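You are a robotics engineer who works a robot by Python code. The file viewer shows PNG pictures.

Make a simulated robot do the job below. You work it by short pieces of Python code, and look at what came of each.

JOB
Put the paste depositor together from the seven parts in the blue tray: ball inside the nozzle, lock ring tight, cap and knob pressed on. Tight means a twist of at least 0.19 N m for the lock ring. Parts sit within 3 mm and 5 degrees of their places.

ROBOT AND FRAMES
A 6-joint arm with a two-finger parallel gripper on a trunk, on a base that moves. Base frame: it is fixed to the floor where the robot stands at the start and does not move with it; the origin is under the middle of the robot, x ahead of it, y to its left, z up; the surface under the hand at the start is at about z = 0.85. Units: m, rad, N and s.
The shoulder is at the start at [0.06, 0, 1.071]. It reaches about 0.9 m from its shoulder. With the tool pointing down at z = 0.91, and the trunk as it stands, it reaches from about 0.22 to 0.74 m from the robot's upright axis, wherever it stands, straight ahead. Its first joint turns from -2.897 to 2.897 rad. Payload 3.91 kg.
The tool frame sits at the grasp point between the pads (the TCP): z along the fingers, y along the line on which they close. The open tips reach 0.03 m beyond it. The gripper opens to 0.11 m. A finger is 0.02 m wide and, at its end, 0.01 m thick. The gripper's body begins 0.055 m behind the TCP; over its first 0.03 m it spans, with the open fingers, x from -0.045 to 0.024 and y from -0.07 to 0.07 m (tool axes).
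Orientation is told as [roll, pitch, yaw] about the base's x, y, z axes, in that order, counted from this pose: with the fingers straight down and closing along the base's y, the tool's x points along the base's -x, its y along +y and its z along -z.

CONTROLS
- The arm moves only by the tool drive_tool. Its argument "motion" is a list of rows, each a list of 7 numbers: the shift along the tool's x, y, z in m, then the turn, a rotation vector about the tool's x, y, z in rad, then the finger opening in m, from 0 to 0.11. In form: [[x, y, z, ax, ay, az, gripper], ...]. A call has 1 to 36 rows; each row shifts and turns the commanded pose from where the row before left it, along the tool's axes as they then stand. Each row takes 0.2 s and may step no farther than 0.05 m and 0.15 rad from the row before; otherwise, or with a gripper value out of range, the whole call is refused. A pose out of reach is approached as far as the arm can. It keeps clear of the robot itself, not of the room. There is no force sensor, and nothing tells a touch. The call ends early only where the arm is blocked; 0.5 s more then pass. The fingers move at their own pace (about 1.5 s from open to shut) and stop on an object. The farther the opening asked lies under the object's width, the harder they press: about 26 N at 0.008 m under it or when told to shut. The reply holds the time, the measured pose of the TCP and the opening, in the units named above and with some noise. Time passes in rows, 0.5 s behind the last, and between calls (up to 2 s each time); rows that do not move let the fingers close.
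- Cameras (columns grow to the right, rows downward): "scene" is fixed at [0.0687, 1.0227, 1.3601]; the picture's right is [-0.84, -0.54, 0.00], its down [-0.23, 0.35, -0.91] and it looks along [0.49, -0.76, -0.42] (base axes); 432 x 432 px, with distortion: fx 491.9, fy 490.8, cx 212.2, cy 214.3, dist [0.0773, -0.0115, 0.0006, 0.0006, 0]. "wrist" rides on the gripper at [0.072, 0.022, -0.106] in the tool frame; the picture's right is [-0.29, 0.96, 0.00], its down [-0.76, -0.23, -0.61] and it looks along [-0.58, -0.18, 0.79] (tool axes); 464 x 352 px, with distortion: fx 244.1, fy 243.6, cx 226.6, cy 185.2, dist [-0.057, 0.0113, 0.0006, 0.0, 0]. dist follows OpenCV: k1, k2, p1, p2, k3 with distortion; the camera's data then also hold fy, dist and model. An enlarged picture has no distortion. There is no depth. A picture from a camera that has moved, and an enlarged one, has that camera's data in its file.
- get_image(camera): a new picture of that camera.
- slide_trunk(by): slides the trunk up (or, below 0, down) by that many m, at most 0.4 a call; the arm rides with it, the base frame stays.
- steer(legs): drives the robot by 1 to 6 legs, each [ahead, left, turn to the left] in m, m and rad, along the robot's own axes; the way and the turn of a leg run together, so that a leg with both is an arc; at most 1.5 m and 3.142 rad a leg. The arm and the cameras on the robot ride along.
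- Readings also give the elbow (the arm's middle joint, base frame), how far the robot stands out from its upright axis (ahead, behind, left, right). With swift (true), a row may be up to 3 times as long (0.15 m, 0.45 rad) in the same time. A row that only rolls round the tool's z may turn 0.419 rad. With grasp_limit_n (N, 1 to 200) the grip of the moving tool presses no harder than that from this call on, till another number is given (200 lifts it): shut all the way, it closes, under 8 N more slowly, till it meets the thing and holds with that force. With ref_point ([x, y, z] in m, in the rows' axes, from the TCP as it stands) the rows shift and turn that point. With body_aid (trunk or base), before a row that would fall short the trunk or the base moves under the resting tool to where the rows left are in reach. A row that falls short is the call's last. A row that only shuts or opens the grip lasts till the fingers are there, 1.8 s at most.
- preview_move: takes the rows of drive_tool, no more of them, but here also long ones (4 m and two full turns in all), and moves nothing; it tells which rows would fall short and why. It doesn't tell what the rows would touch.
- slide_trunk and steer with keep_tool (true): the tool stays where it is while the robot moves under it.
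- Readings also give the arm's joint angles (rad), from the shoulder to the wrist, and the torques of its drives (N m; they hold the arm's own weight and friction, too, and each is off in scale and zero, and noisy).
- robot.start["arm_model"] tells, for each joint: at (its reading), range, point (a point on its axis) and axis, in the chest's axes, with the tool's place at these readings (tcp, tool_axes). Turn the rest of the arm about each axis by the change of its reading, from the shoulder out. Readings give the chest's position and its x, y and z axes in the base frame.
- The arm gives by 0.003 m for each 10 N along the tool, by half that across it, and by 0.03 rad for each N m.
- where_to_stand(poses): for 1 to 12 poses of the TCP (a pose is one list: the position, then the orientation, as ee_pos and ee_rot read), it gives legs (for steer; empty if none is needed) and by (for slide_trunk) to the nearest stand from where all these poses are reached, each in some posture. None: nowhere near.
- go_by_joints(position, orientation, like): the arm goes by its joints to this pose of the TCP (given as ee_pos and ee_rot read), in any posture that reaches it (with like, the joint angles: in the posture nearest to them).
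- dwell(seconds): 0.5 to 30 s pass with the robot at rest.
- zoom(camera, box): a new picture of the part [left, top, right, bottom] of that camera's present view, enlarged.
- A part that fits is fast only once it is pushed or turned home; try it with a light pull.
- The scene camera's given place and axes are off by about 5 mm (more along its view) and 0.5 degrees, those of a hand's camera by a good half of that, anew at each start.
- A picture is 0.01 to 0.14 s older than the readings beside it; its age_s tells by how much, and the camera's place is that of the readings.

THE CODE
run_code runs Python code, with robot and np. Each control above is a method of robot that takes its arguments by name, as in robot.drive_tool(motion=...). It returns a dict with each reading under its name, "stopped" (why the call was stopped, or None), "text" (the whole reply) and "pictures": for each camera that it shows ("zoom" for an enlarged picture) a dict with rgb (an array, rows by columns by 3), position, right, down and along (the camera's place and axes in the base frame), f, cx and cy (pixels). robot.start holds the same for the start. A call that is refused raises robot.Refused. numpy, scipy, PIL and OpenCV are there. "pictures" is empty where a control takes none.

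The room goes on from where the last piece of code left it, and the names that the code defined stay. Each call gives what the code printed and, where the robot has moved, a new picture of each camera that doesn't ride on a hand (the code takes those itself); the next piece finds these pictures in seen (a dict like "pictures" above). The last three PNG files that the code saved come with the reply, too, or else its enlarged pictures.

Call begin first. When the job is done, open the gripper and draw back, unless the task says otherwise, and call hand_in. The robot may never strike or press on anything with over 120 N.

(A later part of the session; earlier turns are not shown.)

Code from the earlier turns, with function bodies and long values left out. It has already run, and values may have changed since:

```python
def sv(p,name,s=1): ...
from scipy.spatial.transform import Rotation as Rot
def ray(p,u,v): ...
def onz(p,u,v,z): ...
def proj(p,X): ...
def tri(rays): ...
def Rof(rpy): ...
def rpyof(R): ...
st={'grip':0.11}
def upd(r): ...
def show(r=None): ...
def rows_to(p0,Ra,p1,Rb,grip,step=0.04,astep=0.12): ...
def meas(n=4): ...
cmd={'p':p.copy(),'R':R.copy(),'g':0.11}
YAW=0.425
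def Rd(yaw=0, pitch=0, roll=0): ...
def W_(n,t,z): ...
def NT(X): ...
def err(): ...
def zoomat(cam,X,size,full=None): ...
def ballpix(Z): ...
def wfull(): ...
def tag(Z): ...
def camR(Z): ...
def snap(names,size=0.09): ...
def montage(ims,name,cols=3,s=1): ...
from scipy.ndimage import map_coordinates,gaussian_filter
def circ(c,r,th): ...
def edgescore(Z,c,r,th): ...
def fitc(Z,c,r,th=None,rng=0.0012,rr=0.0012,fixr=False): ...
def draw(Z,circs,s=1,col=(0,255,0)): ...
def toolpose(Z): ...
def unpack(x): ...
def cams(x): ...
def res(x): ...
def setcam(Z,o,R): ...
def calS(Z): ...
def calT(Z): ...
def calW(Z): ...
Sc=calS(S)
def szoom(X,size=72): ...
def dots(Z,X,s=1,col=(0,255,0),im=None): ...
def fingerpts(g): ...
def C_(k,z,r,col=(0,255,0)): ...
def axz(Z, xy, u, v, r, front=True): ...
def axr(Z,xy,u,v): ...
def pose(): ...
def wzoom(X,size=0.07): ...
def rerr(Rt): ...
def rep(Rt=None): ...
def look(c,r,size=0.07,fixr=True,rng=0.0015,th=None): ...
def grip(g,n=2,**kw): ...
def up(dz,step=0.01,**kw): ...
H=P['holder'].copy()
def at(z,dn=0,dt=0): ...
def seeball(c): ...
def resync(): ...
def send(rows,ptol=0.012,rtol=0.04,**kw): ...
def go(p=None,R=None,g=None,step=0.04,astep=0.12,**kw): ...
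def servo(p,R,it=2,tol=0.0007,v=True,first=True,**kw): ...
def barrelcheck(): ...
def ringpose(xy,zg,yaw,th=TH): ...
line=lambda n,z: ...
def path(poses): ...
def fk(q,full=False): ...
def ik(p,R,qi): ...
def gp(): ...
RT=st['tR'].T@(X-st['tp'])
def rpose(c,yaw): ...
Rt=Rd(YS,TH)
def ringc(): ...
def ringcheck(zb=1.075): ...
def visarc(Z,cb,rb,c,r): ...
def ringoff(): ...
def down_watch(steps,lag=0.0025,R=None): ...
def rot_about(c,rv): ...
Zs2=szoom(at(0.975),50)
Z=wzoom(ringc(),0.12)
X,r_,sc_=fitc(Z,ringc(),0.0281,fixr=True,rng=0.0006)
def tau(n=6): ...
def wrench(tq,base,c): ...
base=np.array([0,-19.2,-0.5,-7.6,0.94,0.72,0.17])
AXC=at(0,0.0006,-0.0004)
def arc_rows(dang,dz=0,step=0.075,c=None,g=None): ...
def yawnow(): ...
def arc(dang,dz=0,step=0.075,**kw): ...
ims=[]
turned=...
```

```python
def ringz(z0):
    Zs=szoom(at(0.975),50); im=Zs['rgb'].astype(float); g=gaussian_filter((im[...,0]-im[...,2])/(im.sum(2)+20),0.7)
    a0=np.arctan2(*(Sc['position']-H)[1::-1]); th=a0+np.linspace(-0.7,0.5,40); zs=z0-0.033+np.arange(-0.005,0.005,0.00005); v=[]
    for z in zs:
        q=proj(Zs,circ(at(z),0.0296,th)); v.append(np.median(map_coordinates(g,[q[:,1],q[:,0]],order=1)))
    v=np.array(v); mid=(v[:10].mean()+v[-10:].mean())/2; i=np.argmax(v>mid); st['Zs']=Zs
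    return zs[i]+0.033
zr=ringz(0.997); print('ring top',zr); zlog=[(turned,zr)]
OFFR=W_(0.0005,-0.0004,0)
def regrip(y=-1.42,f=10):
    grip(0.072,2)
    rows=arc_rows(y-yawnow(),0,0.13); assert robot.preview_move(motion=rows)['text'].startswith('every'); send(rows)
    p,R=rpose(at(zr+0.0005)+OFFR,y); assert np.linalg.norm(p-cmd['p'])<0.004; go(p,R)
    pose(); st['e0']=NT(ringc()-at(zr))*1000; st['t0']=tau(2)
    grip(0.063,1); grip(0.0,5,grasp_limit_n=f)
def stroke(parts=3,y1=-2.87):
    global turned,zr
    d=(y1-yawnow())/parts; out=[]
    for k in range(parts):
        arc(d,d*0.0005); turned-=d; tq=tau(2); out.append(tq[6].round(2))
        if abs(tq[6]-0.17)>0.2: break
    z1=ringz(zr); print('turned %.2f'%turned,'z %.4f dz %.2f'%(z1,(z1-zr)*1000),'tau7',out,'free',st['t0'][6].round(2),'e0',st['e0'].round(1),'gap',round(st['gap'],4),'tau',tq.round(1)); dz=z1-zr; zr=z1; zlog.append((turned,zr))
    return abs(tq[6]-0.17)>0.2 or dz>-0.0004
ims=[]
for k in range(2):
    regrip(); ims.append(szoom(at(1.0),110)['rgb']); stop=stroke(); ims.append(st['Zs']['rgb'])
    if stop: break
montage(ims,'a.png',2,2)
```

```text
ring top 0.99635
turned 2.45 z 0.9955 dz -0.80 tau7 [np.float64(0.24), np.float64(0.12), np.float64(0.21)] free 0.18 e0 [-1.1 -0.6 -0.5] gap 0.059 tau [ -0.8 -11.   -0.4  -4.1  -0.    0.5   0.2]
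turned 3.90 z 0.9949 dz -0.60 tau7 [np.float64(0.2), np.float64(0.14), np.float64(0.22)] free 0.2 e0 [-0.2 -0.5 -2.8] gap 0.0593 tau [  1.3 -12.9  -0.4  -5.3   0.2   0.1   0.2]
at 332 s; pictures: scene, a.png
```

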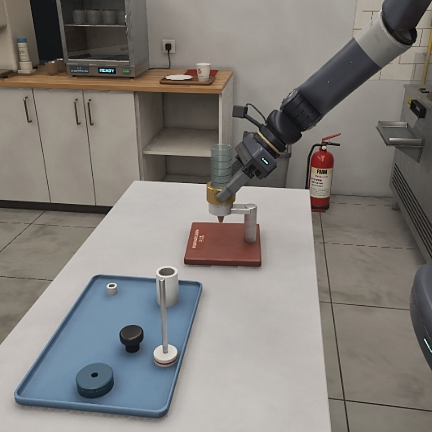

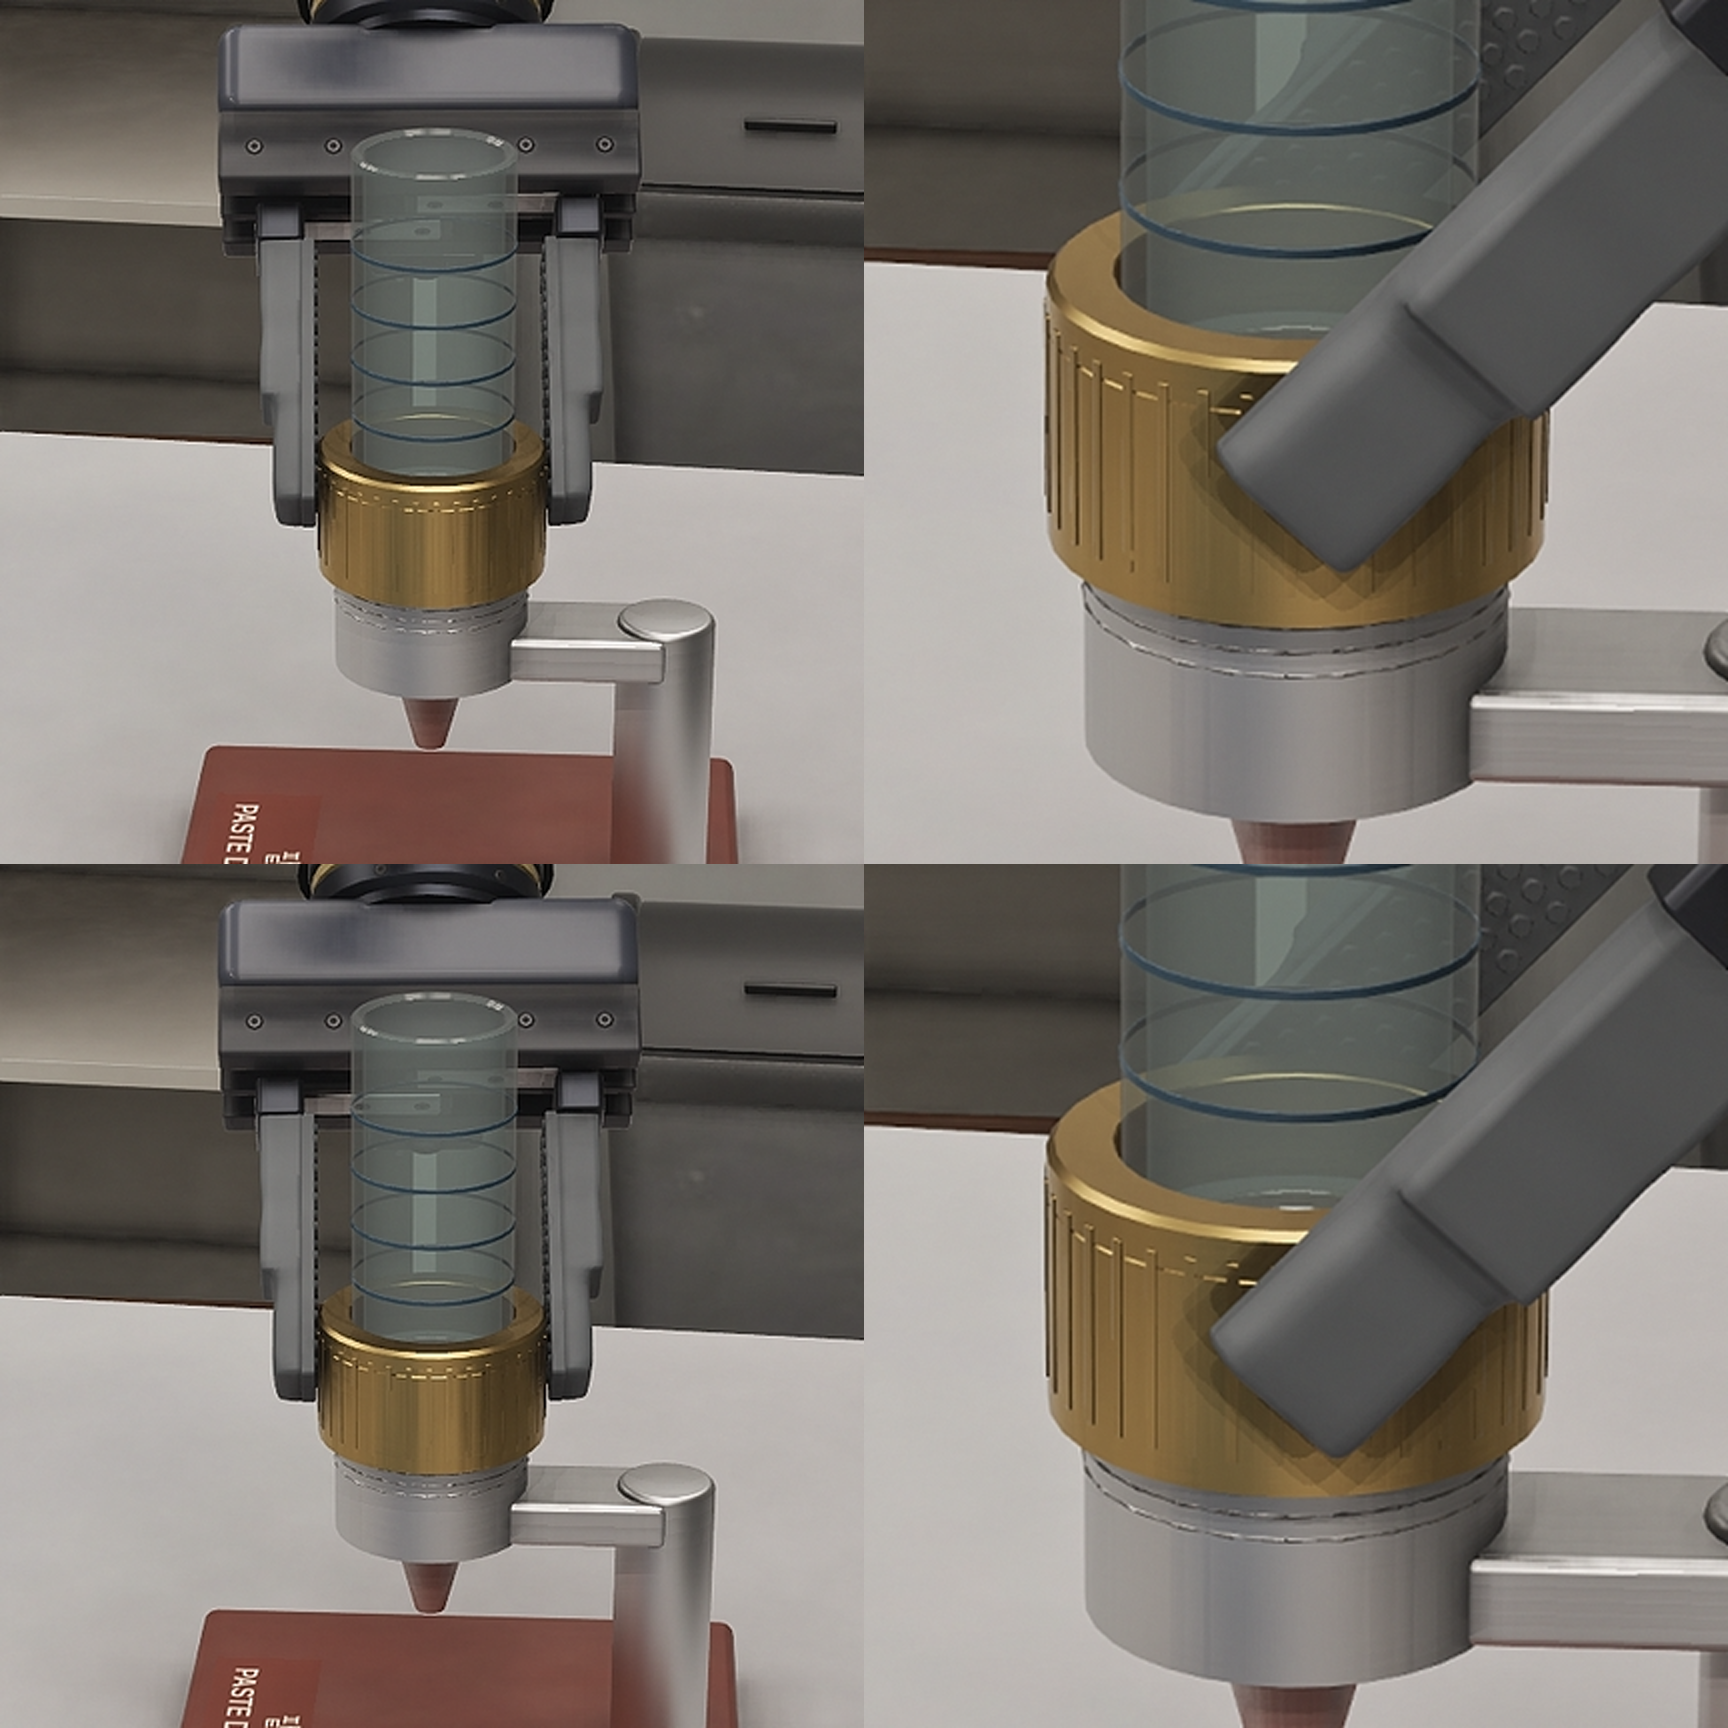

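```python
for k in range(6):
    regrip(); stop=stroke()
    if stop: break
montage([st['Zs']['rgb'],szoom(at(1.02),140)['rgb']],'a.png',2,2)
```

```text
turned 5.35 z 0.9942 dz -0.70 tau7 [np.float64(0.23), np.float64(0.16), np.float64(0.19)] free 0.18 e0 [-2.8 -0.6 -2.6] gap 0.0586 tau [  0.8 -12.1  -0.6  -3.7  -0.3   0.5   0.2]
turned 6.80 z 0.9935 dz -0.70 tau7 [np.float64(0.18), np.float64(0.22), np.float64(0.12)] free 0.2 e0 [-2.4 -0.1 -1.9] gap 0.0586 tau [ -1.4 -12.3  -0.6  -4.5   0.2   1.    0.1]
turned 8.25 z 0.9926 dz -0.90 tau7 [np.float64(0.03), np.float64(0.16), np.float64(0.09)] free 0.22 e0 [-2.8  1.3 -4.3] gap 0.0584 tau [ -0.7 -13.3  -0.4  -4.6   0.3   1.2   0.1]
turned 9.70 z 0.9919 dz -0.70 tau7 [np.float64(0.08), np.float64(0.12), np.float64(0.14)] free 0.18 e0 [-5.8  1.9 -4.7] gap 0.0583 tau [ -1.7 -11.   -0.4  -2.7  -0.4   1.4   0.1]
turned 11.15 z 0.9912 dz -0.75 tau7 [np.float64(0.06), np.float64(0.2), np.float64(0.15)] free 0.16 e0 [-6.5  0.8 -4.7] gap 0.0584 tau [ -0.4 -13.   -0.4  -3.7  -0.    1.2   0.1]
turned 12.60 z 0.9904 dz -0.75 tau7 [np.float64(0.02), np.float64(0.06), np.float64(0.07)] free 0.2 e0 [-6.5 -0.3 -5.9] gap 0.0584 tau [ -1.9 -12.   -0.5  -3.4  -0.2   1.6   0.1]
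at 446 s; pictures: scene, a.png
```

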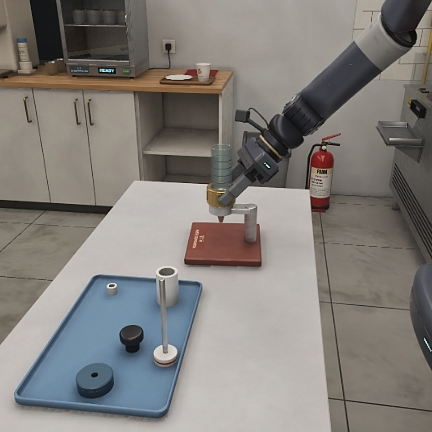

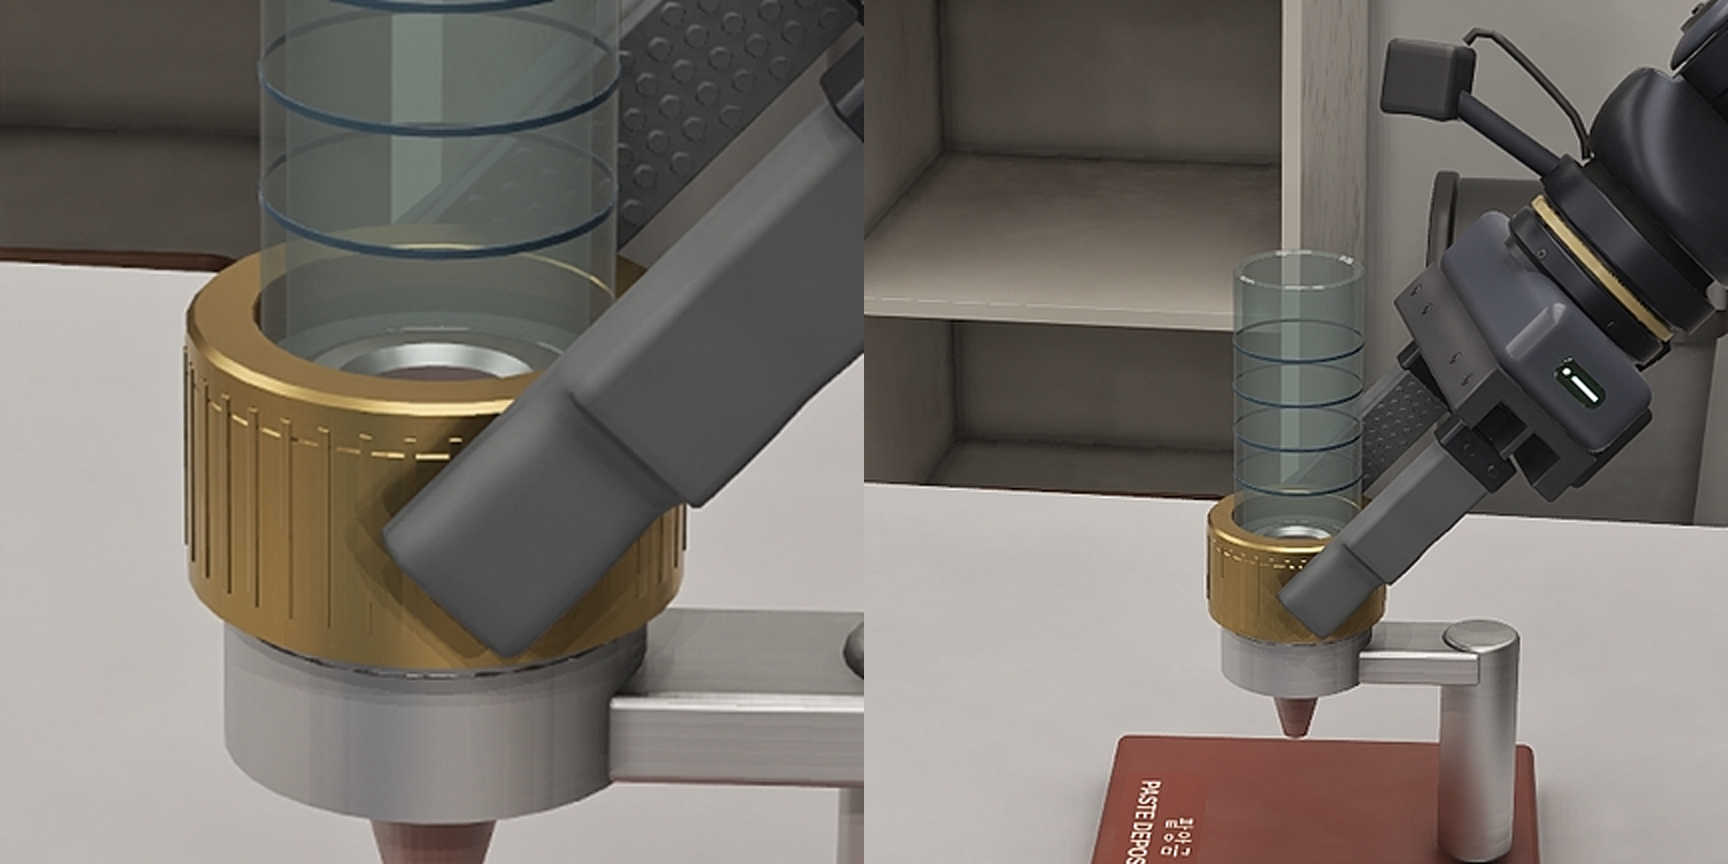

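```python
def regrip(y=-1.42,f=10):
    global AXC
    grip(0.074,2); pose(); cmd['p']=st['tp'].copy()
    rows=arc_rows(y-yawnow(),0,0.13); assert robot.preview_move(motion=rows)['text'].startswith('every'); send(rows)
    pose(); d0=NT(st['tp']-cmd['p'])*1000; r0=NT(rerr(cmd['R']))*1000; cmd['p']=st['tp'].copy()
    cmd['R']=Rot.from_rotvec(0.5*rerr(cmd['R'])).as_matrix()@cmd['R']
    p,R=rpose(np.r_[AXC[:2],zr+0.0005],y); assert np.linalg.norm(p-cmd['p'])<0.012; go(p,R,step=0.004)
    pose(); c=np.r_[AXC[:2],zr+0.0005]; Z=wzoom(c,0.11); X,r_,sc_=fitc(Z,c,0.0281,fixr=True,rng=0.001); st['im']=draw(Z,[(X,r_)])
    st['e0']=NT(ringc()-X)*1000; print('  drift',d0.round(1),r0.round(0),'seen axis-H',NT(X-H)[:2]*1000,round(sc_,1)); st['t0']=tau(2)
    grip(0.063,1); grip(0.0,5,grasp_limit_n=f)
AXC=at(0,-0.0004,0)
for k in range(2):
    regrip(); stop=stroke()
    if stop: break
montage([st['Zs']['rgb'],st['im']],'a.png',2,2)
```

```text
drift [-0.4 -1.6 -1.4] [-3.  6. -3.] seen axis-H [ 0.4957 -0.1599] 7.4
turned 14.05 z 0.9898 dz -0.65 tau7 [np.float64(0.16), np.float64(0.17), np.float64(0.14)] free 0.2 e0 [0.7 1.2 0.7] gap 0.0593 tau [ -0.2 -13.4  -0.7  -4.8   0.2   0.9   0.1]
  drift [-1.6  0.9 -0.2] [ 2.  3. -2.] seen axis-H [ 0.685  -0.1237] 8.3
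turned 15.50 z 0.9891 dz -0.65 tau7 [np.float64(0.24), np.float64(0.18), np.float64(0.21)] free 0.2 e0 [-0.1  0.1 -0.4] gap 0.0593 tau [ -0.7 -12.8  -0.6  -6.2   0.5   0.5   0.2]
at 482 s; pictures: scene, a.png
```

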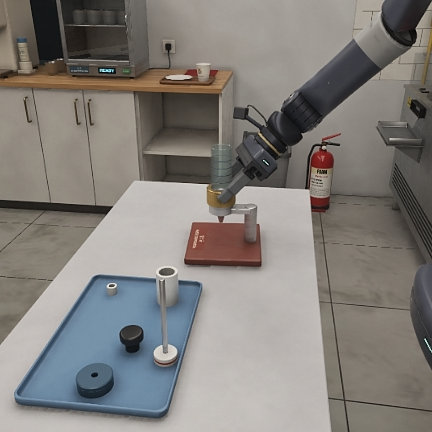

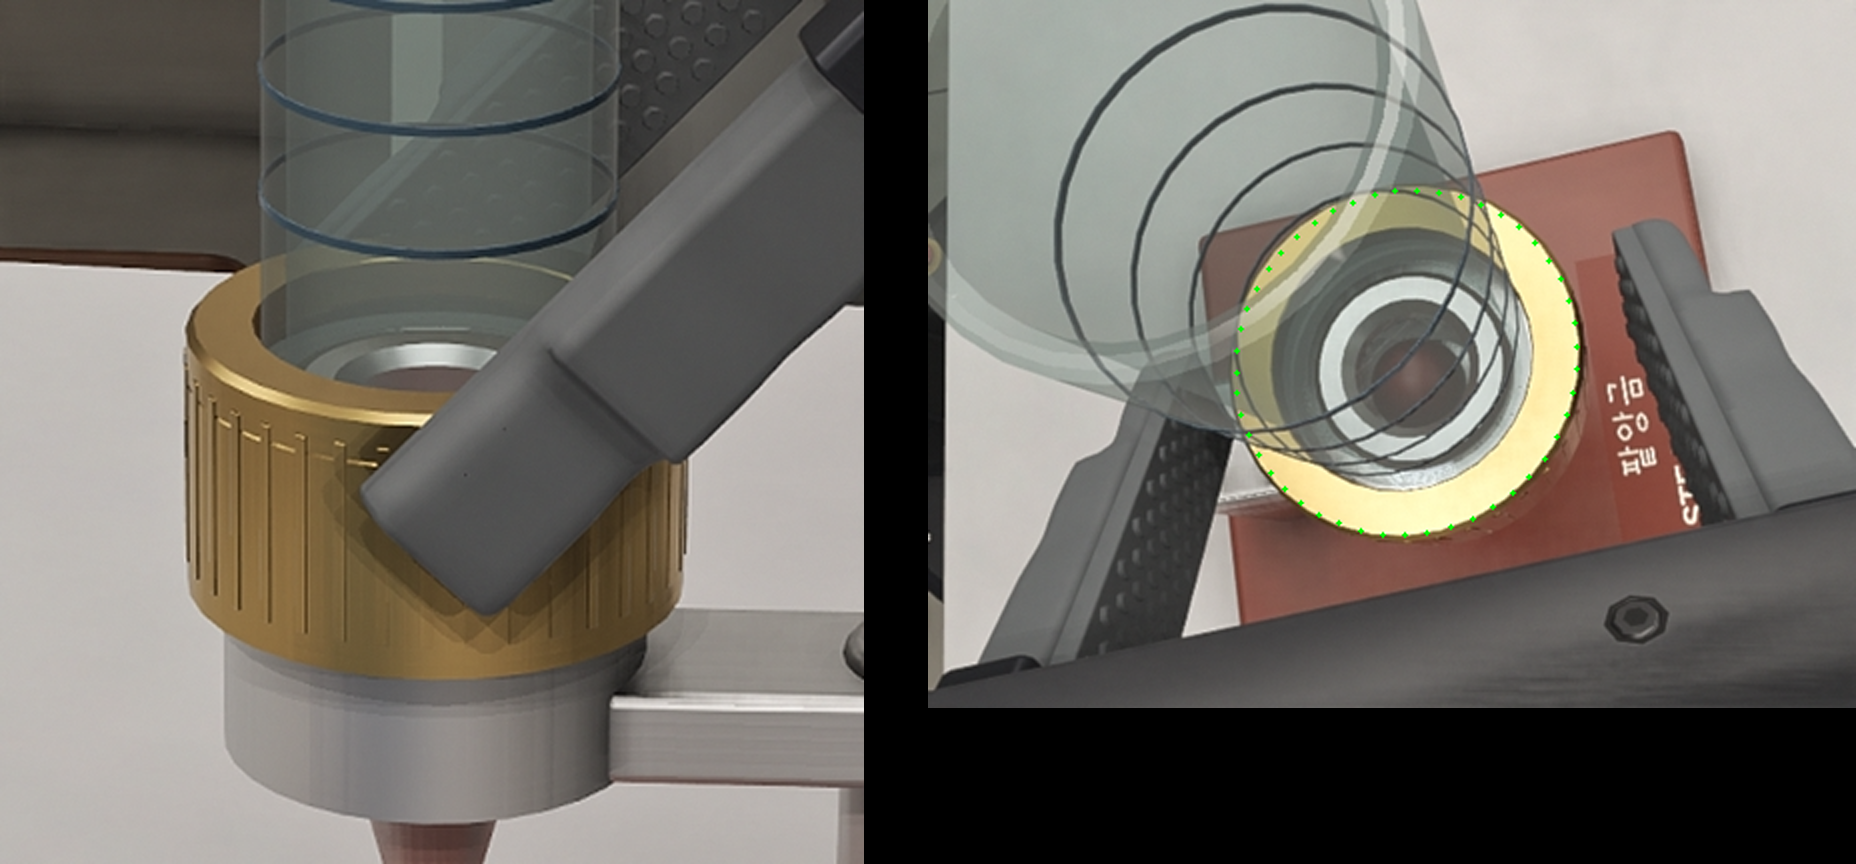

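```python
AXC=at(0,0.0,0)
def stroke(parts=8,y1=-2.87,thr=0.14):
    global turned,zr
    d=(y1-yawnow())/parts; out=[]; hit=False
    for k in range(parts):
        arc(d,d*0.0005); turned-=d; tq=(np.array(st['r']['joint torques'])+tau(1))/2; out.append(float(tq[6].round(2)))
        if abs(tq[6]-0.19)>thr: hit=True; break
    z1=ringz(zr); print('turned %.2f'%turned,'yaw %.2f'%yawnow(),'z %.4f dz %.2f'%(z1,(z1-zr)*1000),'tau7',out,'free',st['t0'][6].round(2),'e0',st['e0'].round(1),'gap',round(st['gap'],4),'tau',tq.round(1)); dz=z1-zr; zr=z1; zlog.append((turned,zr))
    return hit or dz>-0.0004
for k in range(6):
    regrip(); stop=stroke()
    if stop: break
montage([st['Zs']['rgb'],szoom(at(0.93),110)['rgb']],'a.png',2,2)
```

```text
drift [ 1.3  0.8 -1.4] [ 2. -4. -3.] seen axis-H [-0.3927 -1.2324] 7.9
turned 16.95 yaw -2.87 z 0.9885 dz -0.65 tau7 [0.2, 0.2, 0.18, 0.16, 0.26, 0.17, 0.13, 0.14] free 0.2 e0 [-0.3  0.8 -0.5] gap 0.0589 tau [ -0.1 -14.8  -0.6  -4.9   0.2   1.2   0.1]
  drift [ 1.5  1.2 -1. ] [ 4.  4. -1.] seen axis-H [-0.2515 -0.3161] 6.9
turned 18.40 yaw -2.87 z 0.9878 dz -0.65 tau7 [0.2, 0.17, 0.24, 0.18, 0.24, 0.31, 0.3, 0.32] free 0.16 e0 [-0.8 -0.   1. ] gap 0.0595 tau [  1.3 -11.2  -0.6  -6.2   0.5  -0.7   0.3]
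  drift [-0.1  0.4 -0.5] [-6. -2. -1.] seen axis-H [ 0.5537 -1.2201] 7.7
turned 18.58 yaw -1.60 z 0.9878 dz 0.00 tau7 [0.44] free 0.22 e0 [0.4 1.8 0.3] gap 0.0594 tau [  0.9 -19.4  -0.4  -7.3   0.6   0.7   0.4]
at 535 s; pictures: scene, a.png
```

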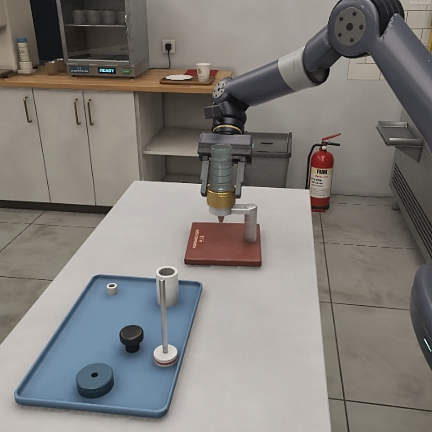

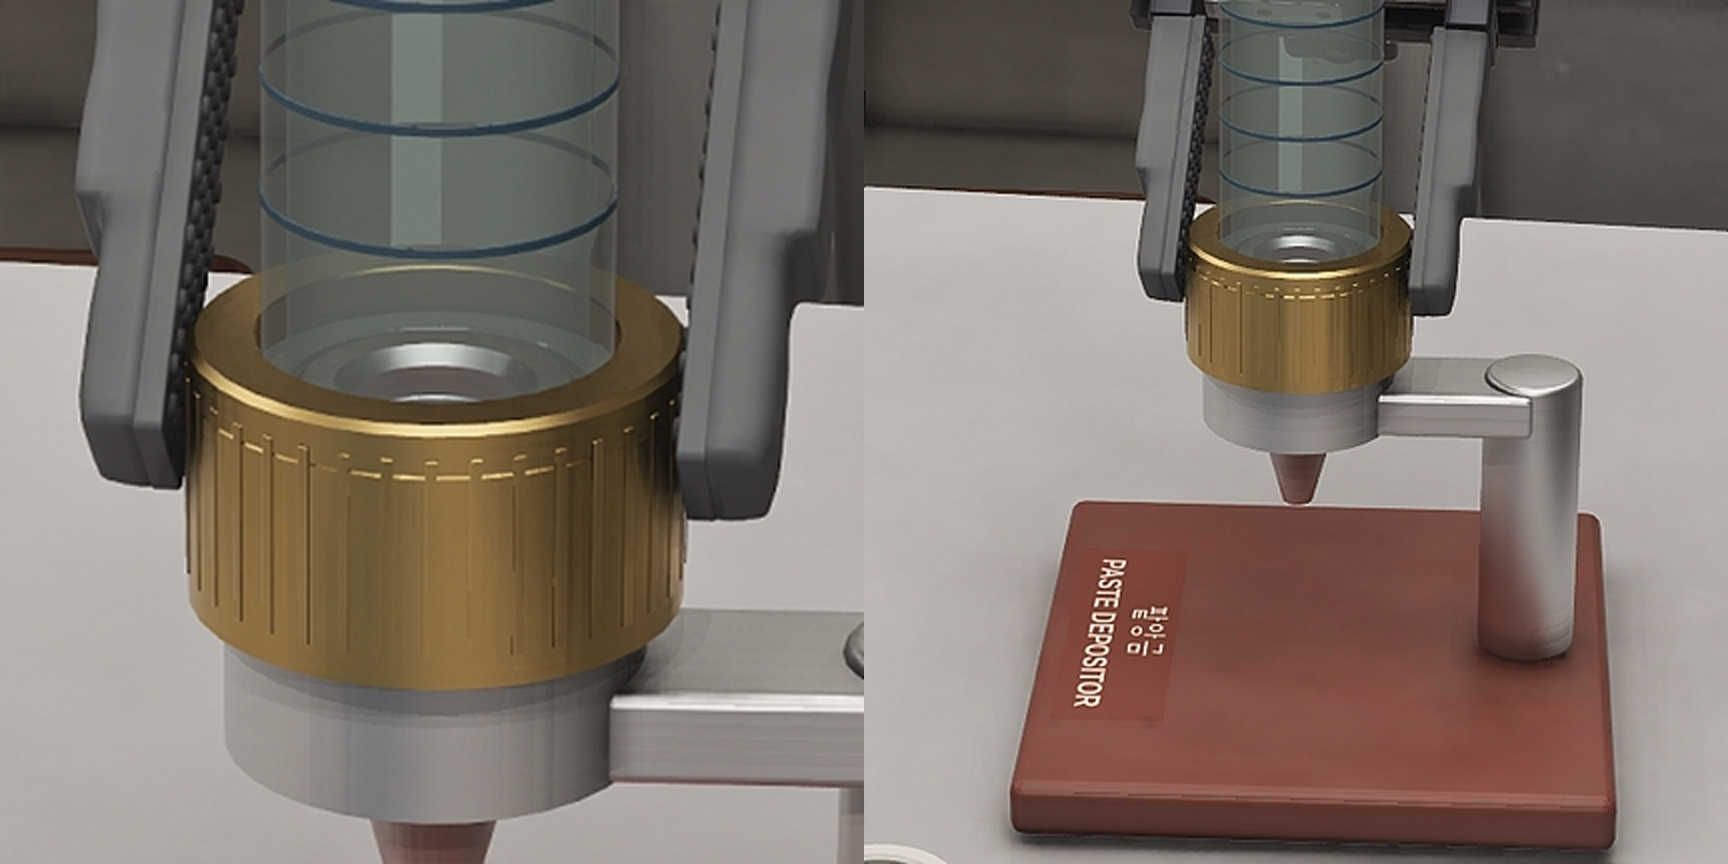

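```python
def ribphase():
    Zs=szoom(at(0.975),50); st['Zs']=Zs; im=Zs['rgb'].astype(float).sum(2)
    a0=np.arctan2(*(Sc['position']-H)[1::-1]); th=a0+np.linspace(-0.61,0.61,280); rows=[]
    for z in np.arange(zr-0.0085,zr-0.003,0.0001):
        q=proj(Zs,circ(at(z,-0.0005),0.0298,th)); rows.append(map_coordinates(im,[q[:,1],q[:,0]],order=1))
    A=np.array(rows); A=A-gaussian_filter(A,(6,0)); st['A']=A
    c=(A*np.exp(1j*36*th)*np.hanning(280)).sum(1); i=np.argmax(np.abs(c)); return np.angle(c[i])/36,i
def standang():
    Zs=szoom(W_(0.57,0.04,0.86),90); return Zs['rgb']
s0=standang()
ph,i=ribphase(); tq=tau(8); print('start',round(ph,3),i,tq.round(2)); pose(); y0=rpyof(st['tR'])[2]
for k in range(5):
    arc(-0.06,0,step=0.02); tq=tau(8); pose(); p2,i=ribphase(); dp=(p2-ph+np.pi/36)%(np.pi/18)-np.pi/36; ph=p2
    y=np.arctan2(-st['tR'][0,1],st['tR'][1,1]); 
    print('ring turn %.3f'%dp,i,'tau',tq.round(2),'rot err',NT(rerr(cmd['R'])).round(4),'gap',round(st['gap'],4))
    if tq[6]>0.62: break
s1=standang()
montage([st['Zs']['rgb'],np.abs(s0.astype(int)-s1).clip(0,85).astype(np.uint8)*3],'a.png',2,2)
```

```text
start 0.086 23 [  1.22 -20.02  -0.69  -7.44   0.67   0.33   0.42]
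ring turn -0.000 23 tau [ -0.04 -18.04  -0.44  -6.55   0.65   0.02   0.4 ] rot err [0.0049 0.0021 0.0109] gap 0.0592
ring turn 0.001 23 tau [  0.93 -18.77  -0.55  -6.82   0.45   0.73   0.38] rot err [ 0.0006 -0.0002  0.0103] gap 0.0595
ring turn 0.000 23 tau [  1.18 -18.66  -0.51  -6.81   0.46   0.58   0.31] rot err [ 0.0013 -0.0004  0.0051] gap 0.0595
ring turn 0.000 23 tau [  1.48 -18.45  -0.56  -7.18   0.49   0.3    0.28] rot err [ 0.0029 -0.0007  0.004 ] gap 0.0586
ring turn 0.000 23 tau [  0.58 -17.86  -0.55  -6.03   0.46   1.02   0.36] rot err [ 0.0022 -0.0011  0.0084] gap 0.0582
at 567 s; pictures: scene, a.png
```

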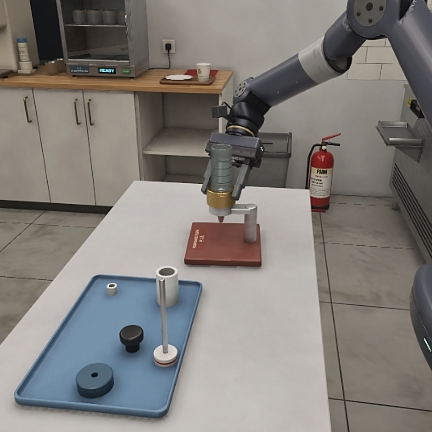

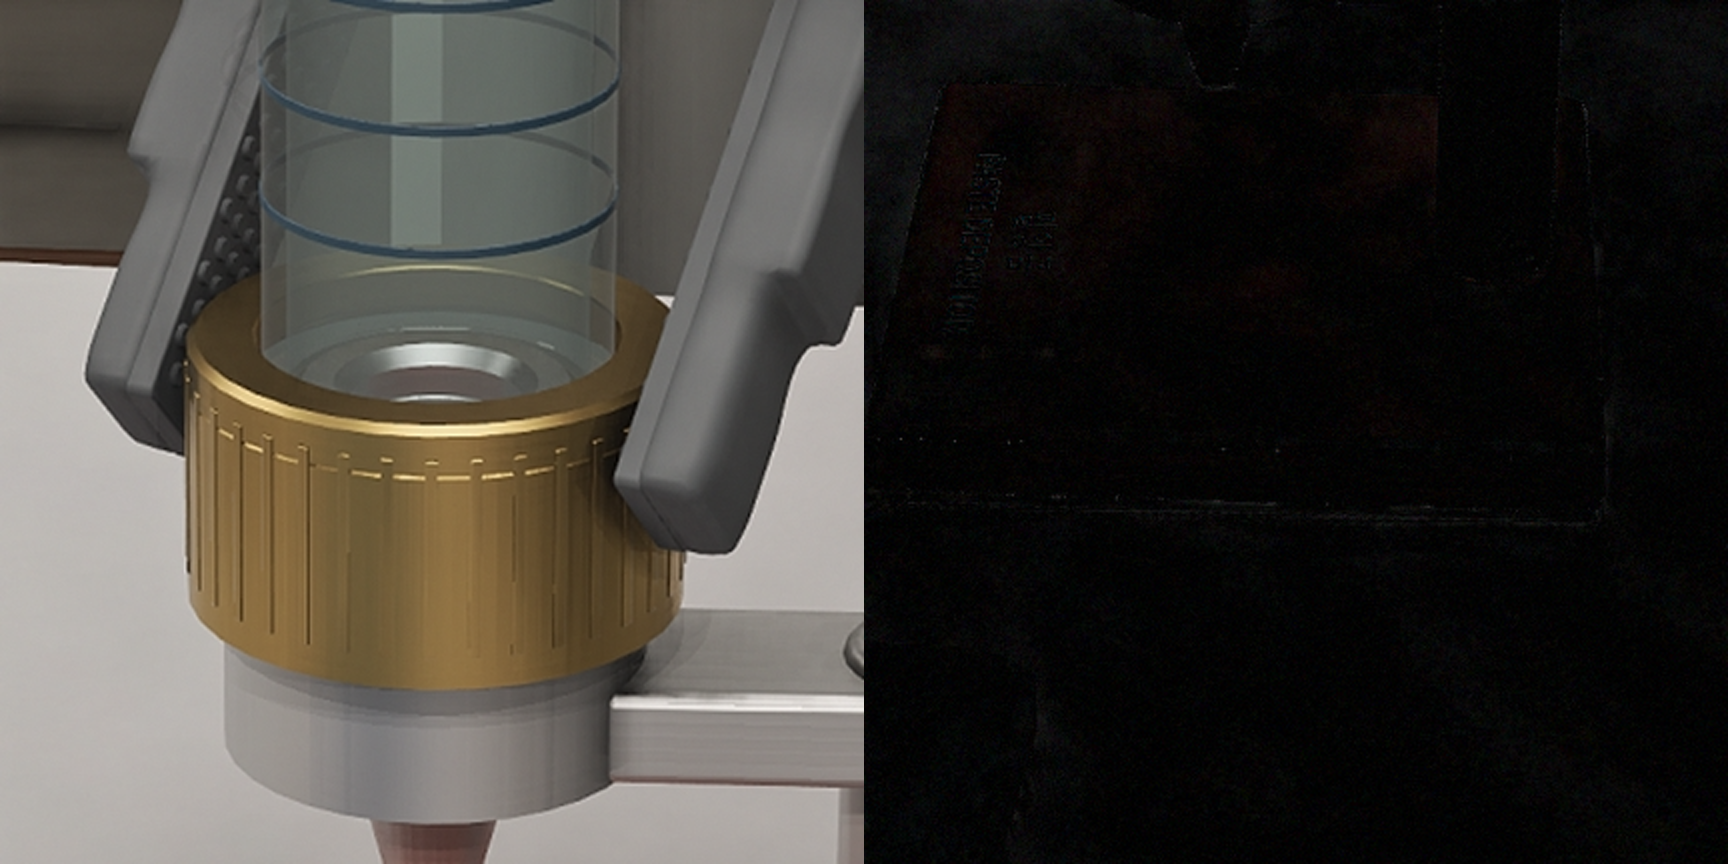

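```python
regrip(-1.55,18); free=st['t0']; print('free',free.round(2),'closed',tau(6).round(2),st['e0'])
ph,i=ribphase(); tot=0
for k in range(8):
    arc(-0.03,0,step=0.015); t1=st['r']['joint torques'][6]; tq=tau(6); pose(); p2,i=ribphase(); dp=(p2-ph+np.pi/36)%(np.pi/18)-np.pi/36; ph=p2; tot+=dp
    print('ring turn %.3f'%dp,i,'t7 now',t1,'tau',tq.round(2),'rot err',NT(rerr(cmd['R'])).round(4),'gap',round(st['gap'],4))
    if tq[6]>0.55: break
s1=standang()
montage([st['Zs']['rgb'],np.abs(s0.astype(int)-s1).clip(0,85).astype(np.uint8)*3],'a.png',2,2)
```

```text
drift [ 0.8  0.4 -0.9] [1. 0. 2.] seen axis-H [ 0.373  -0.8153] 8.3
free [  0.07 -19.56  -0.57  -6.94   0.62   0.62   0.17] closed [ -0.33 -20.17  -0.3   -7.88   1.02   0.23   0.21] [0.2997 0.4338 0.0687]
ring turn 0.001 23 t7 now 0.65 tau [  1.34 -23.4   -0.4   -8.04   1.4    1.56   0.55] rot err [-0.0054  0.0018  0.0182] gap 0.0589
ring turn 0.000 23 t7 now 0.42 tau [  1.87 -21.38  -0.5   -7.04   0.57   1.61   0.41] rot err [-0.0008  0.0013  0.0128] gap 0.0589
ring turn -0.000 23 t7 now 0.55 tau [  2.02 -21.16  -0.57  -6.92   0.55   1.56   0.44] rot err [0.0016 0.0004 0.0118] gap 0.0591
ring turn 0.002 23 t7 now 0.48 tau [  1.37 -22.67  -0.54  -8.79   1.51   0.87   0.39] rot err [-0.0023 -0.0009  0.0094] gap 0.059
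ring turn -0.001 23 t7 now 0.43 tau [  1.38 -20.9   -0.52  -8.12   1.02   0.61   0.43] rot err [-0.0034 -0.0005  0.0113] gap 0.0593
ring turn -0.001 23 t7 now 0.42 tau [  0.88 -20.74  -0.47  -7.75   1.1    0.93   0.44] rot err [0.0009 0.0007 0.0093] gap 0.0594
ring turn -0.001 23 t7 now 0.32 tau [  0.06 -20.36  -0.54  -7.34   1.16   1.26   0.29] rot err [-0.0013  0.0034  0.0076] gap 0.0592
ring turn 0.001 23 t7 now 0.2 tau [  1.68 -20.01  -0.58  -7.98   0.84   0.47   0.39] rot err [-0.0001 -0.002   0.0074] gap 0.0591
at 612 s; pictures: scene, a.png
```

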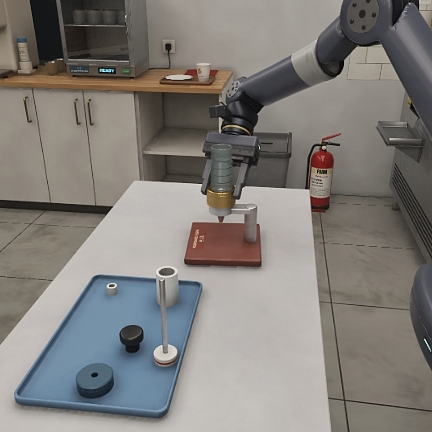

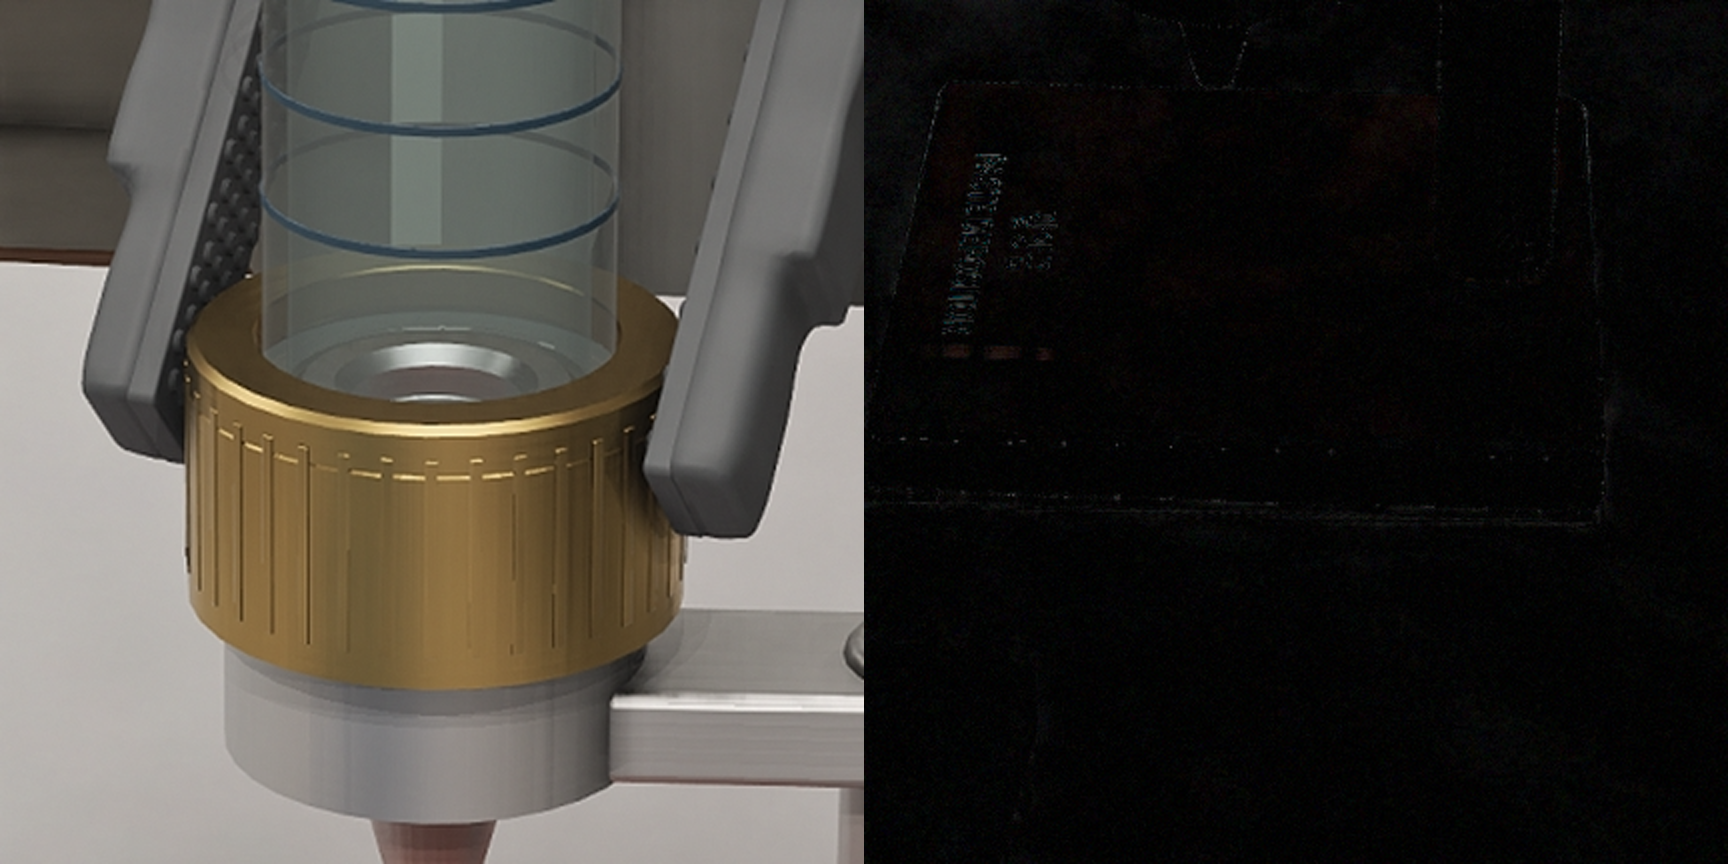

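```python
grip(0.08,3); pose(); cmd['p']=st['tp'].copy(); print(tau(4).round(2), ribphase(), ringz(zr))
arc(-1.95-yawnow(),0,step=0.1)
u=np.array([np.cos(YAW+yawnow()),np.sin(YAW+yawnow()),0])
go(cmd['p']+0.012*u+[0,0,0.03],step=0.01); up(0.135,0.025)
go(at(1.17),Rd(-1.2)); go(at(1.16),Rd(0),g=0.066); go(); resync()
Zs=szoom(at(1.0),100); Zs2=szoom(at(0.975),50)
X,r_,sc_,Z=look(at(1.075),0.0207,0.1,rng=0.0012); print('top-H',(NT(X)-NT(H))*1000,sc_)
montage([Zs['rgb'],Zs2['rgb'],draw(Z,[(X,r_)])],'a.png',2,2)
```

```text
[  0.04 -18.34  -0.48  -6.79   0.67   0.54   0.2 ] (np.float64(-0.08722343168095831), np.int64(23)) 0.9878499999999996
resync [ 0.5947 -0.0254  1.1608] [-0.001   0.0025  0.0034]
top-H [ -0.2541   0.1486 109.4398] 4.691538921446448
at 625 s; pictures: scene, a.png
```

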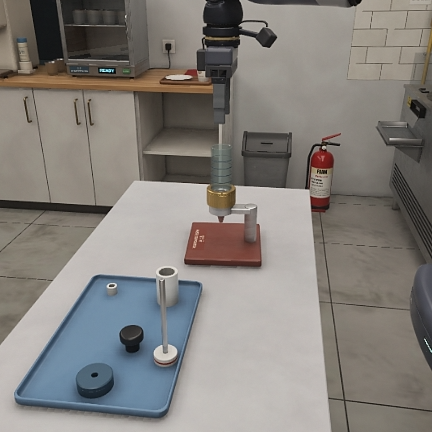

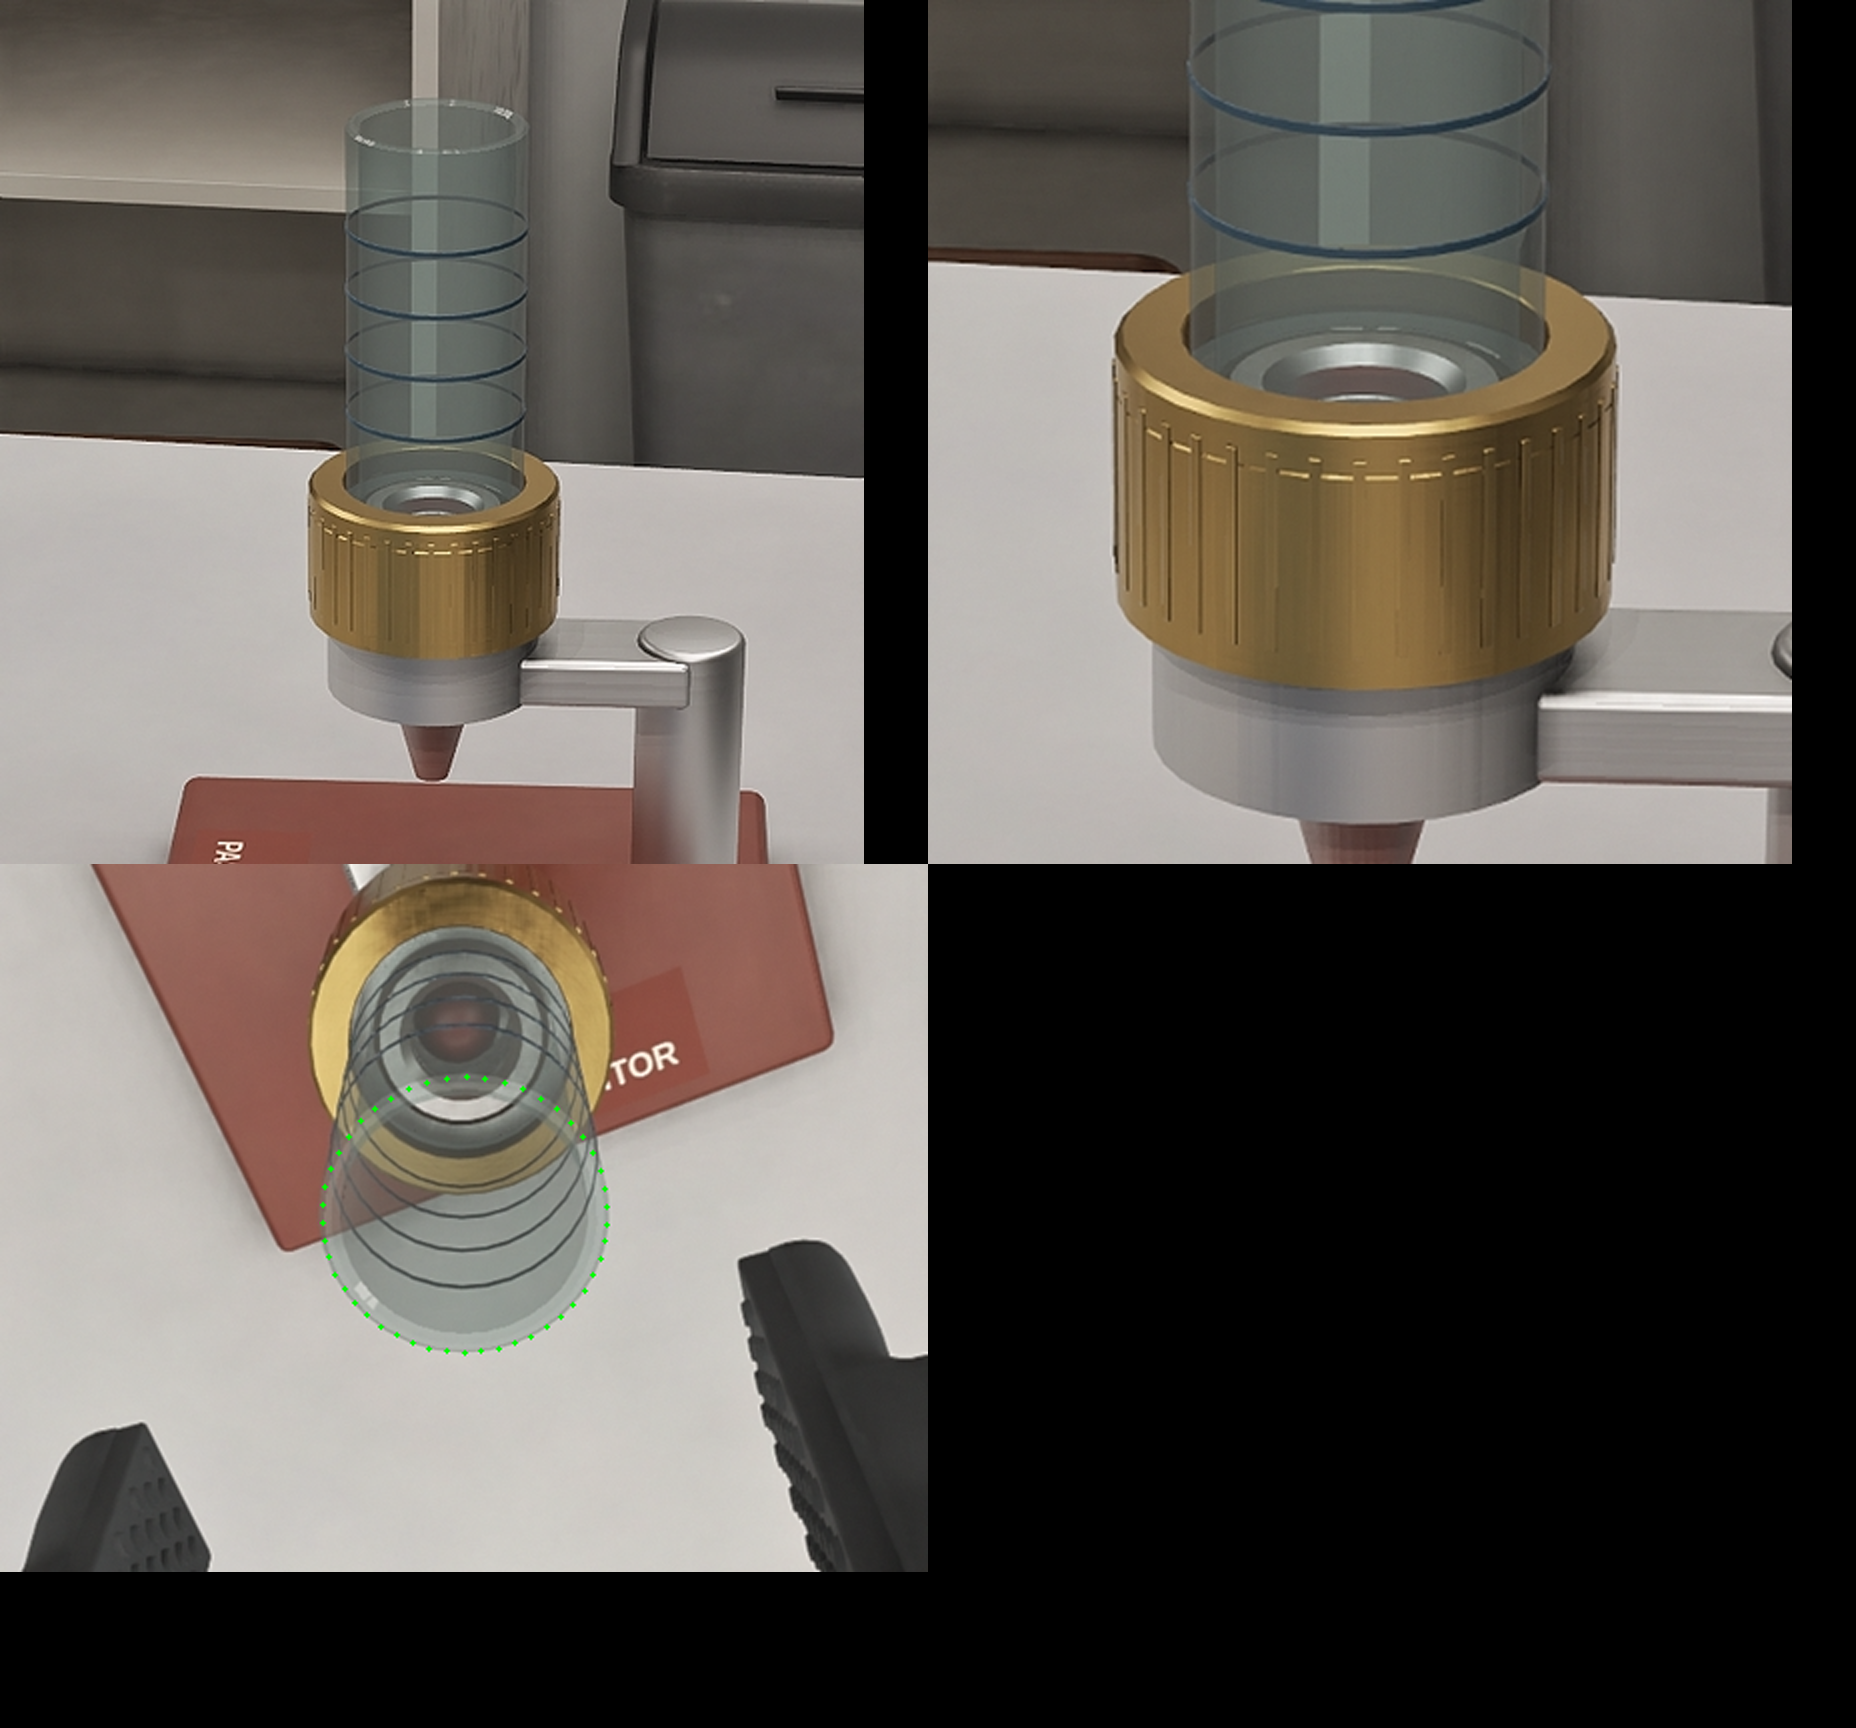

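```python
H0=H.copy(); BT=at(1.075,-0.0004,0.0)
go(np.r_[BT[:2],1.11],Rd(0),step=0.015); pose(); go(cmd['p']+(np.r_[BT[:2],1.078]-st['tp'])*[0.6,0.6,1],step=0.01); pose(); rep(Rd(0))
b0=szoom(at(0.99),50)['rgb']; t0_=tau(4)
print(grip(0.048,1),grip(0,6,grasp_limit_n=10)); up(0.003,0.001); t1=tau(4); pose(); rep(Rd(0)); b1=szoom(at(0.99),50)['rgb']
print(t0_.round(2),t1.round(2),wrench(t1,t0_,st['tp']))
up(-0.003,0.0015); grip(0.066,3); up(0.06,0.015)
montage([b1,np.abs(b0.astype(int)-b1).clip(0,85).astype(np.uint8)*3],'a.png',2,2)
```

```text
tool [ 0.5969 -0.0238  1.0756] -cmd mm [ 1.4383  1.7017 -4.0419] rot mrad [ 0.9568 -3.6219  1.128 ] gap 0.0661 tau [0.13, -15.27, -0.51, -7.78, 0.07, 0.06, 0.19]
0.0481 0.0415
tool [ 0.5969 -0.0239  1.076 ] -cmd mm [ 1.4488  1.6029 -6.6025] rot mrad [ 1.8526  0.5771 -3.9047] gap 0.0413 tau [0.69, -20.38, -0.58, -11.88, -0.14, -0.35, 0.2]
[ -0.06 -15.52  -0.45  -7.96   0.06   0.06   0.2 ] [  0.72 -20.06  -0.44 -11.37  -0.15  -0.26   0.14] (array([-0.977 ,  1.6767, -9.0084]), array([-0.0352,  0.0118, -0.0578]))
at 640 s; pictures: scene, a.png
```

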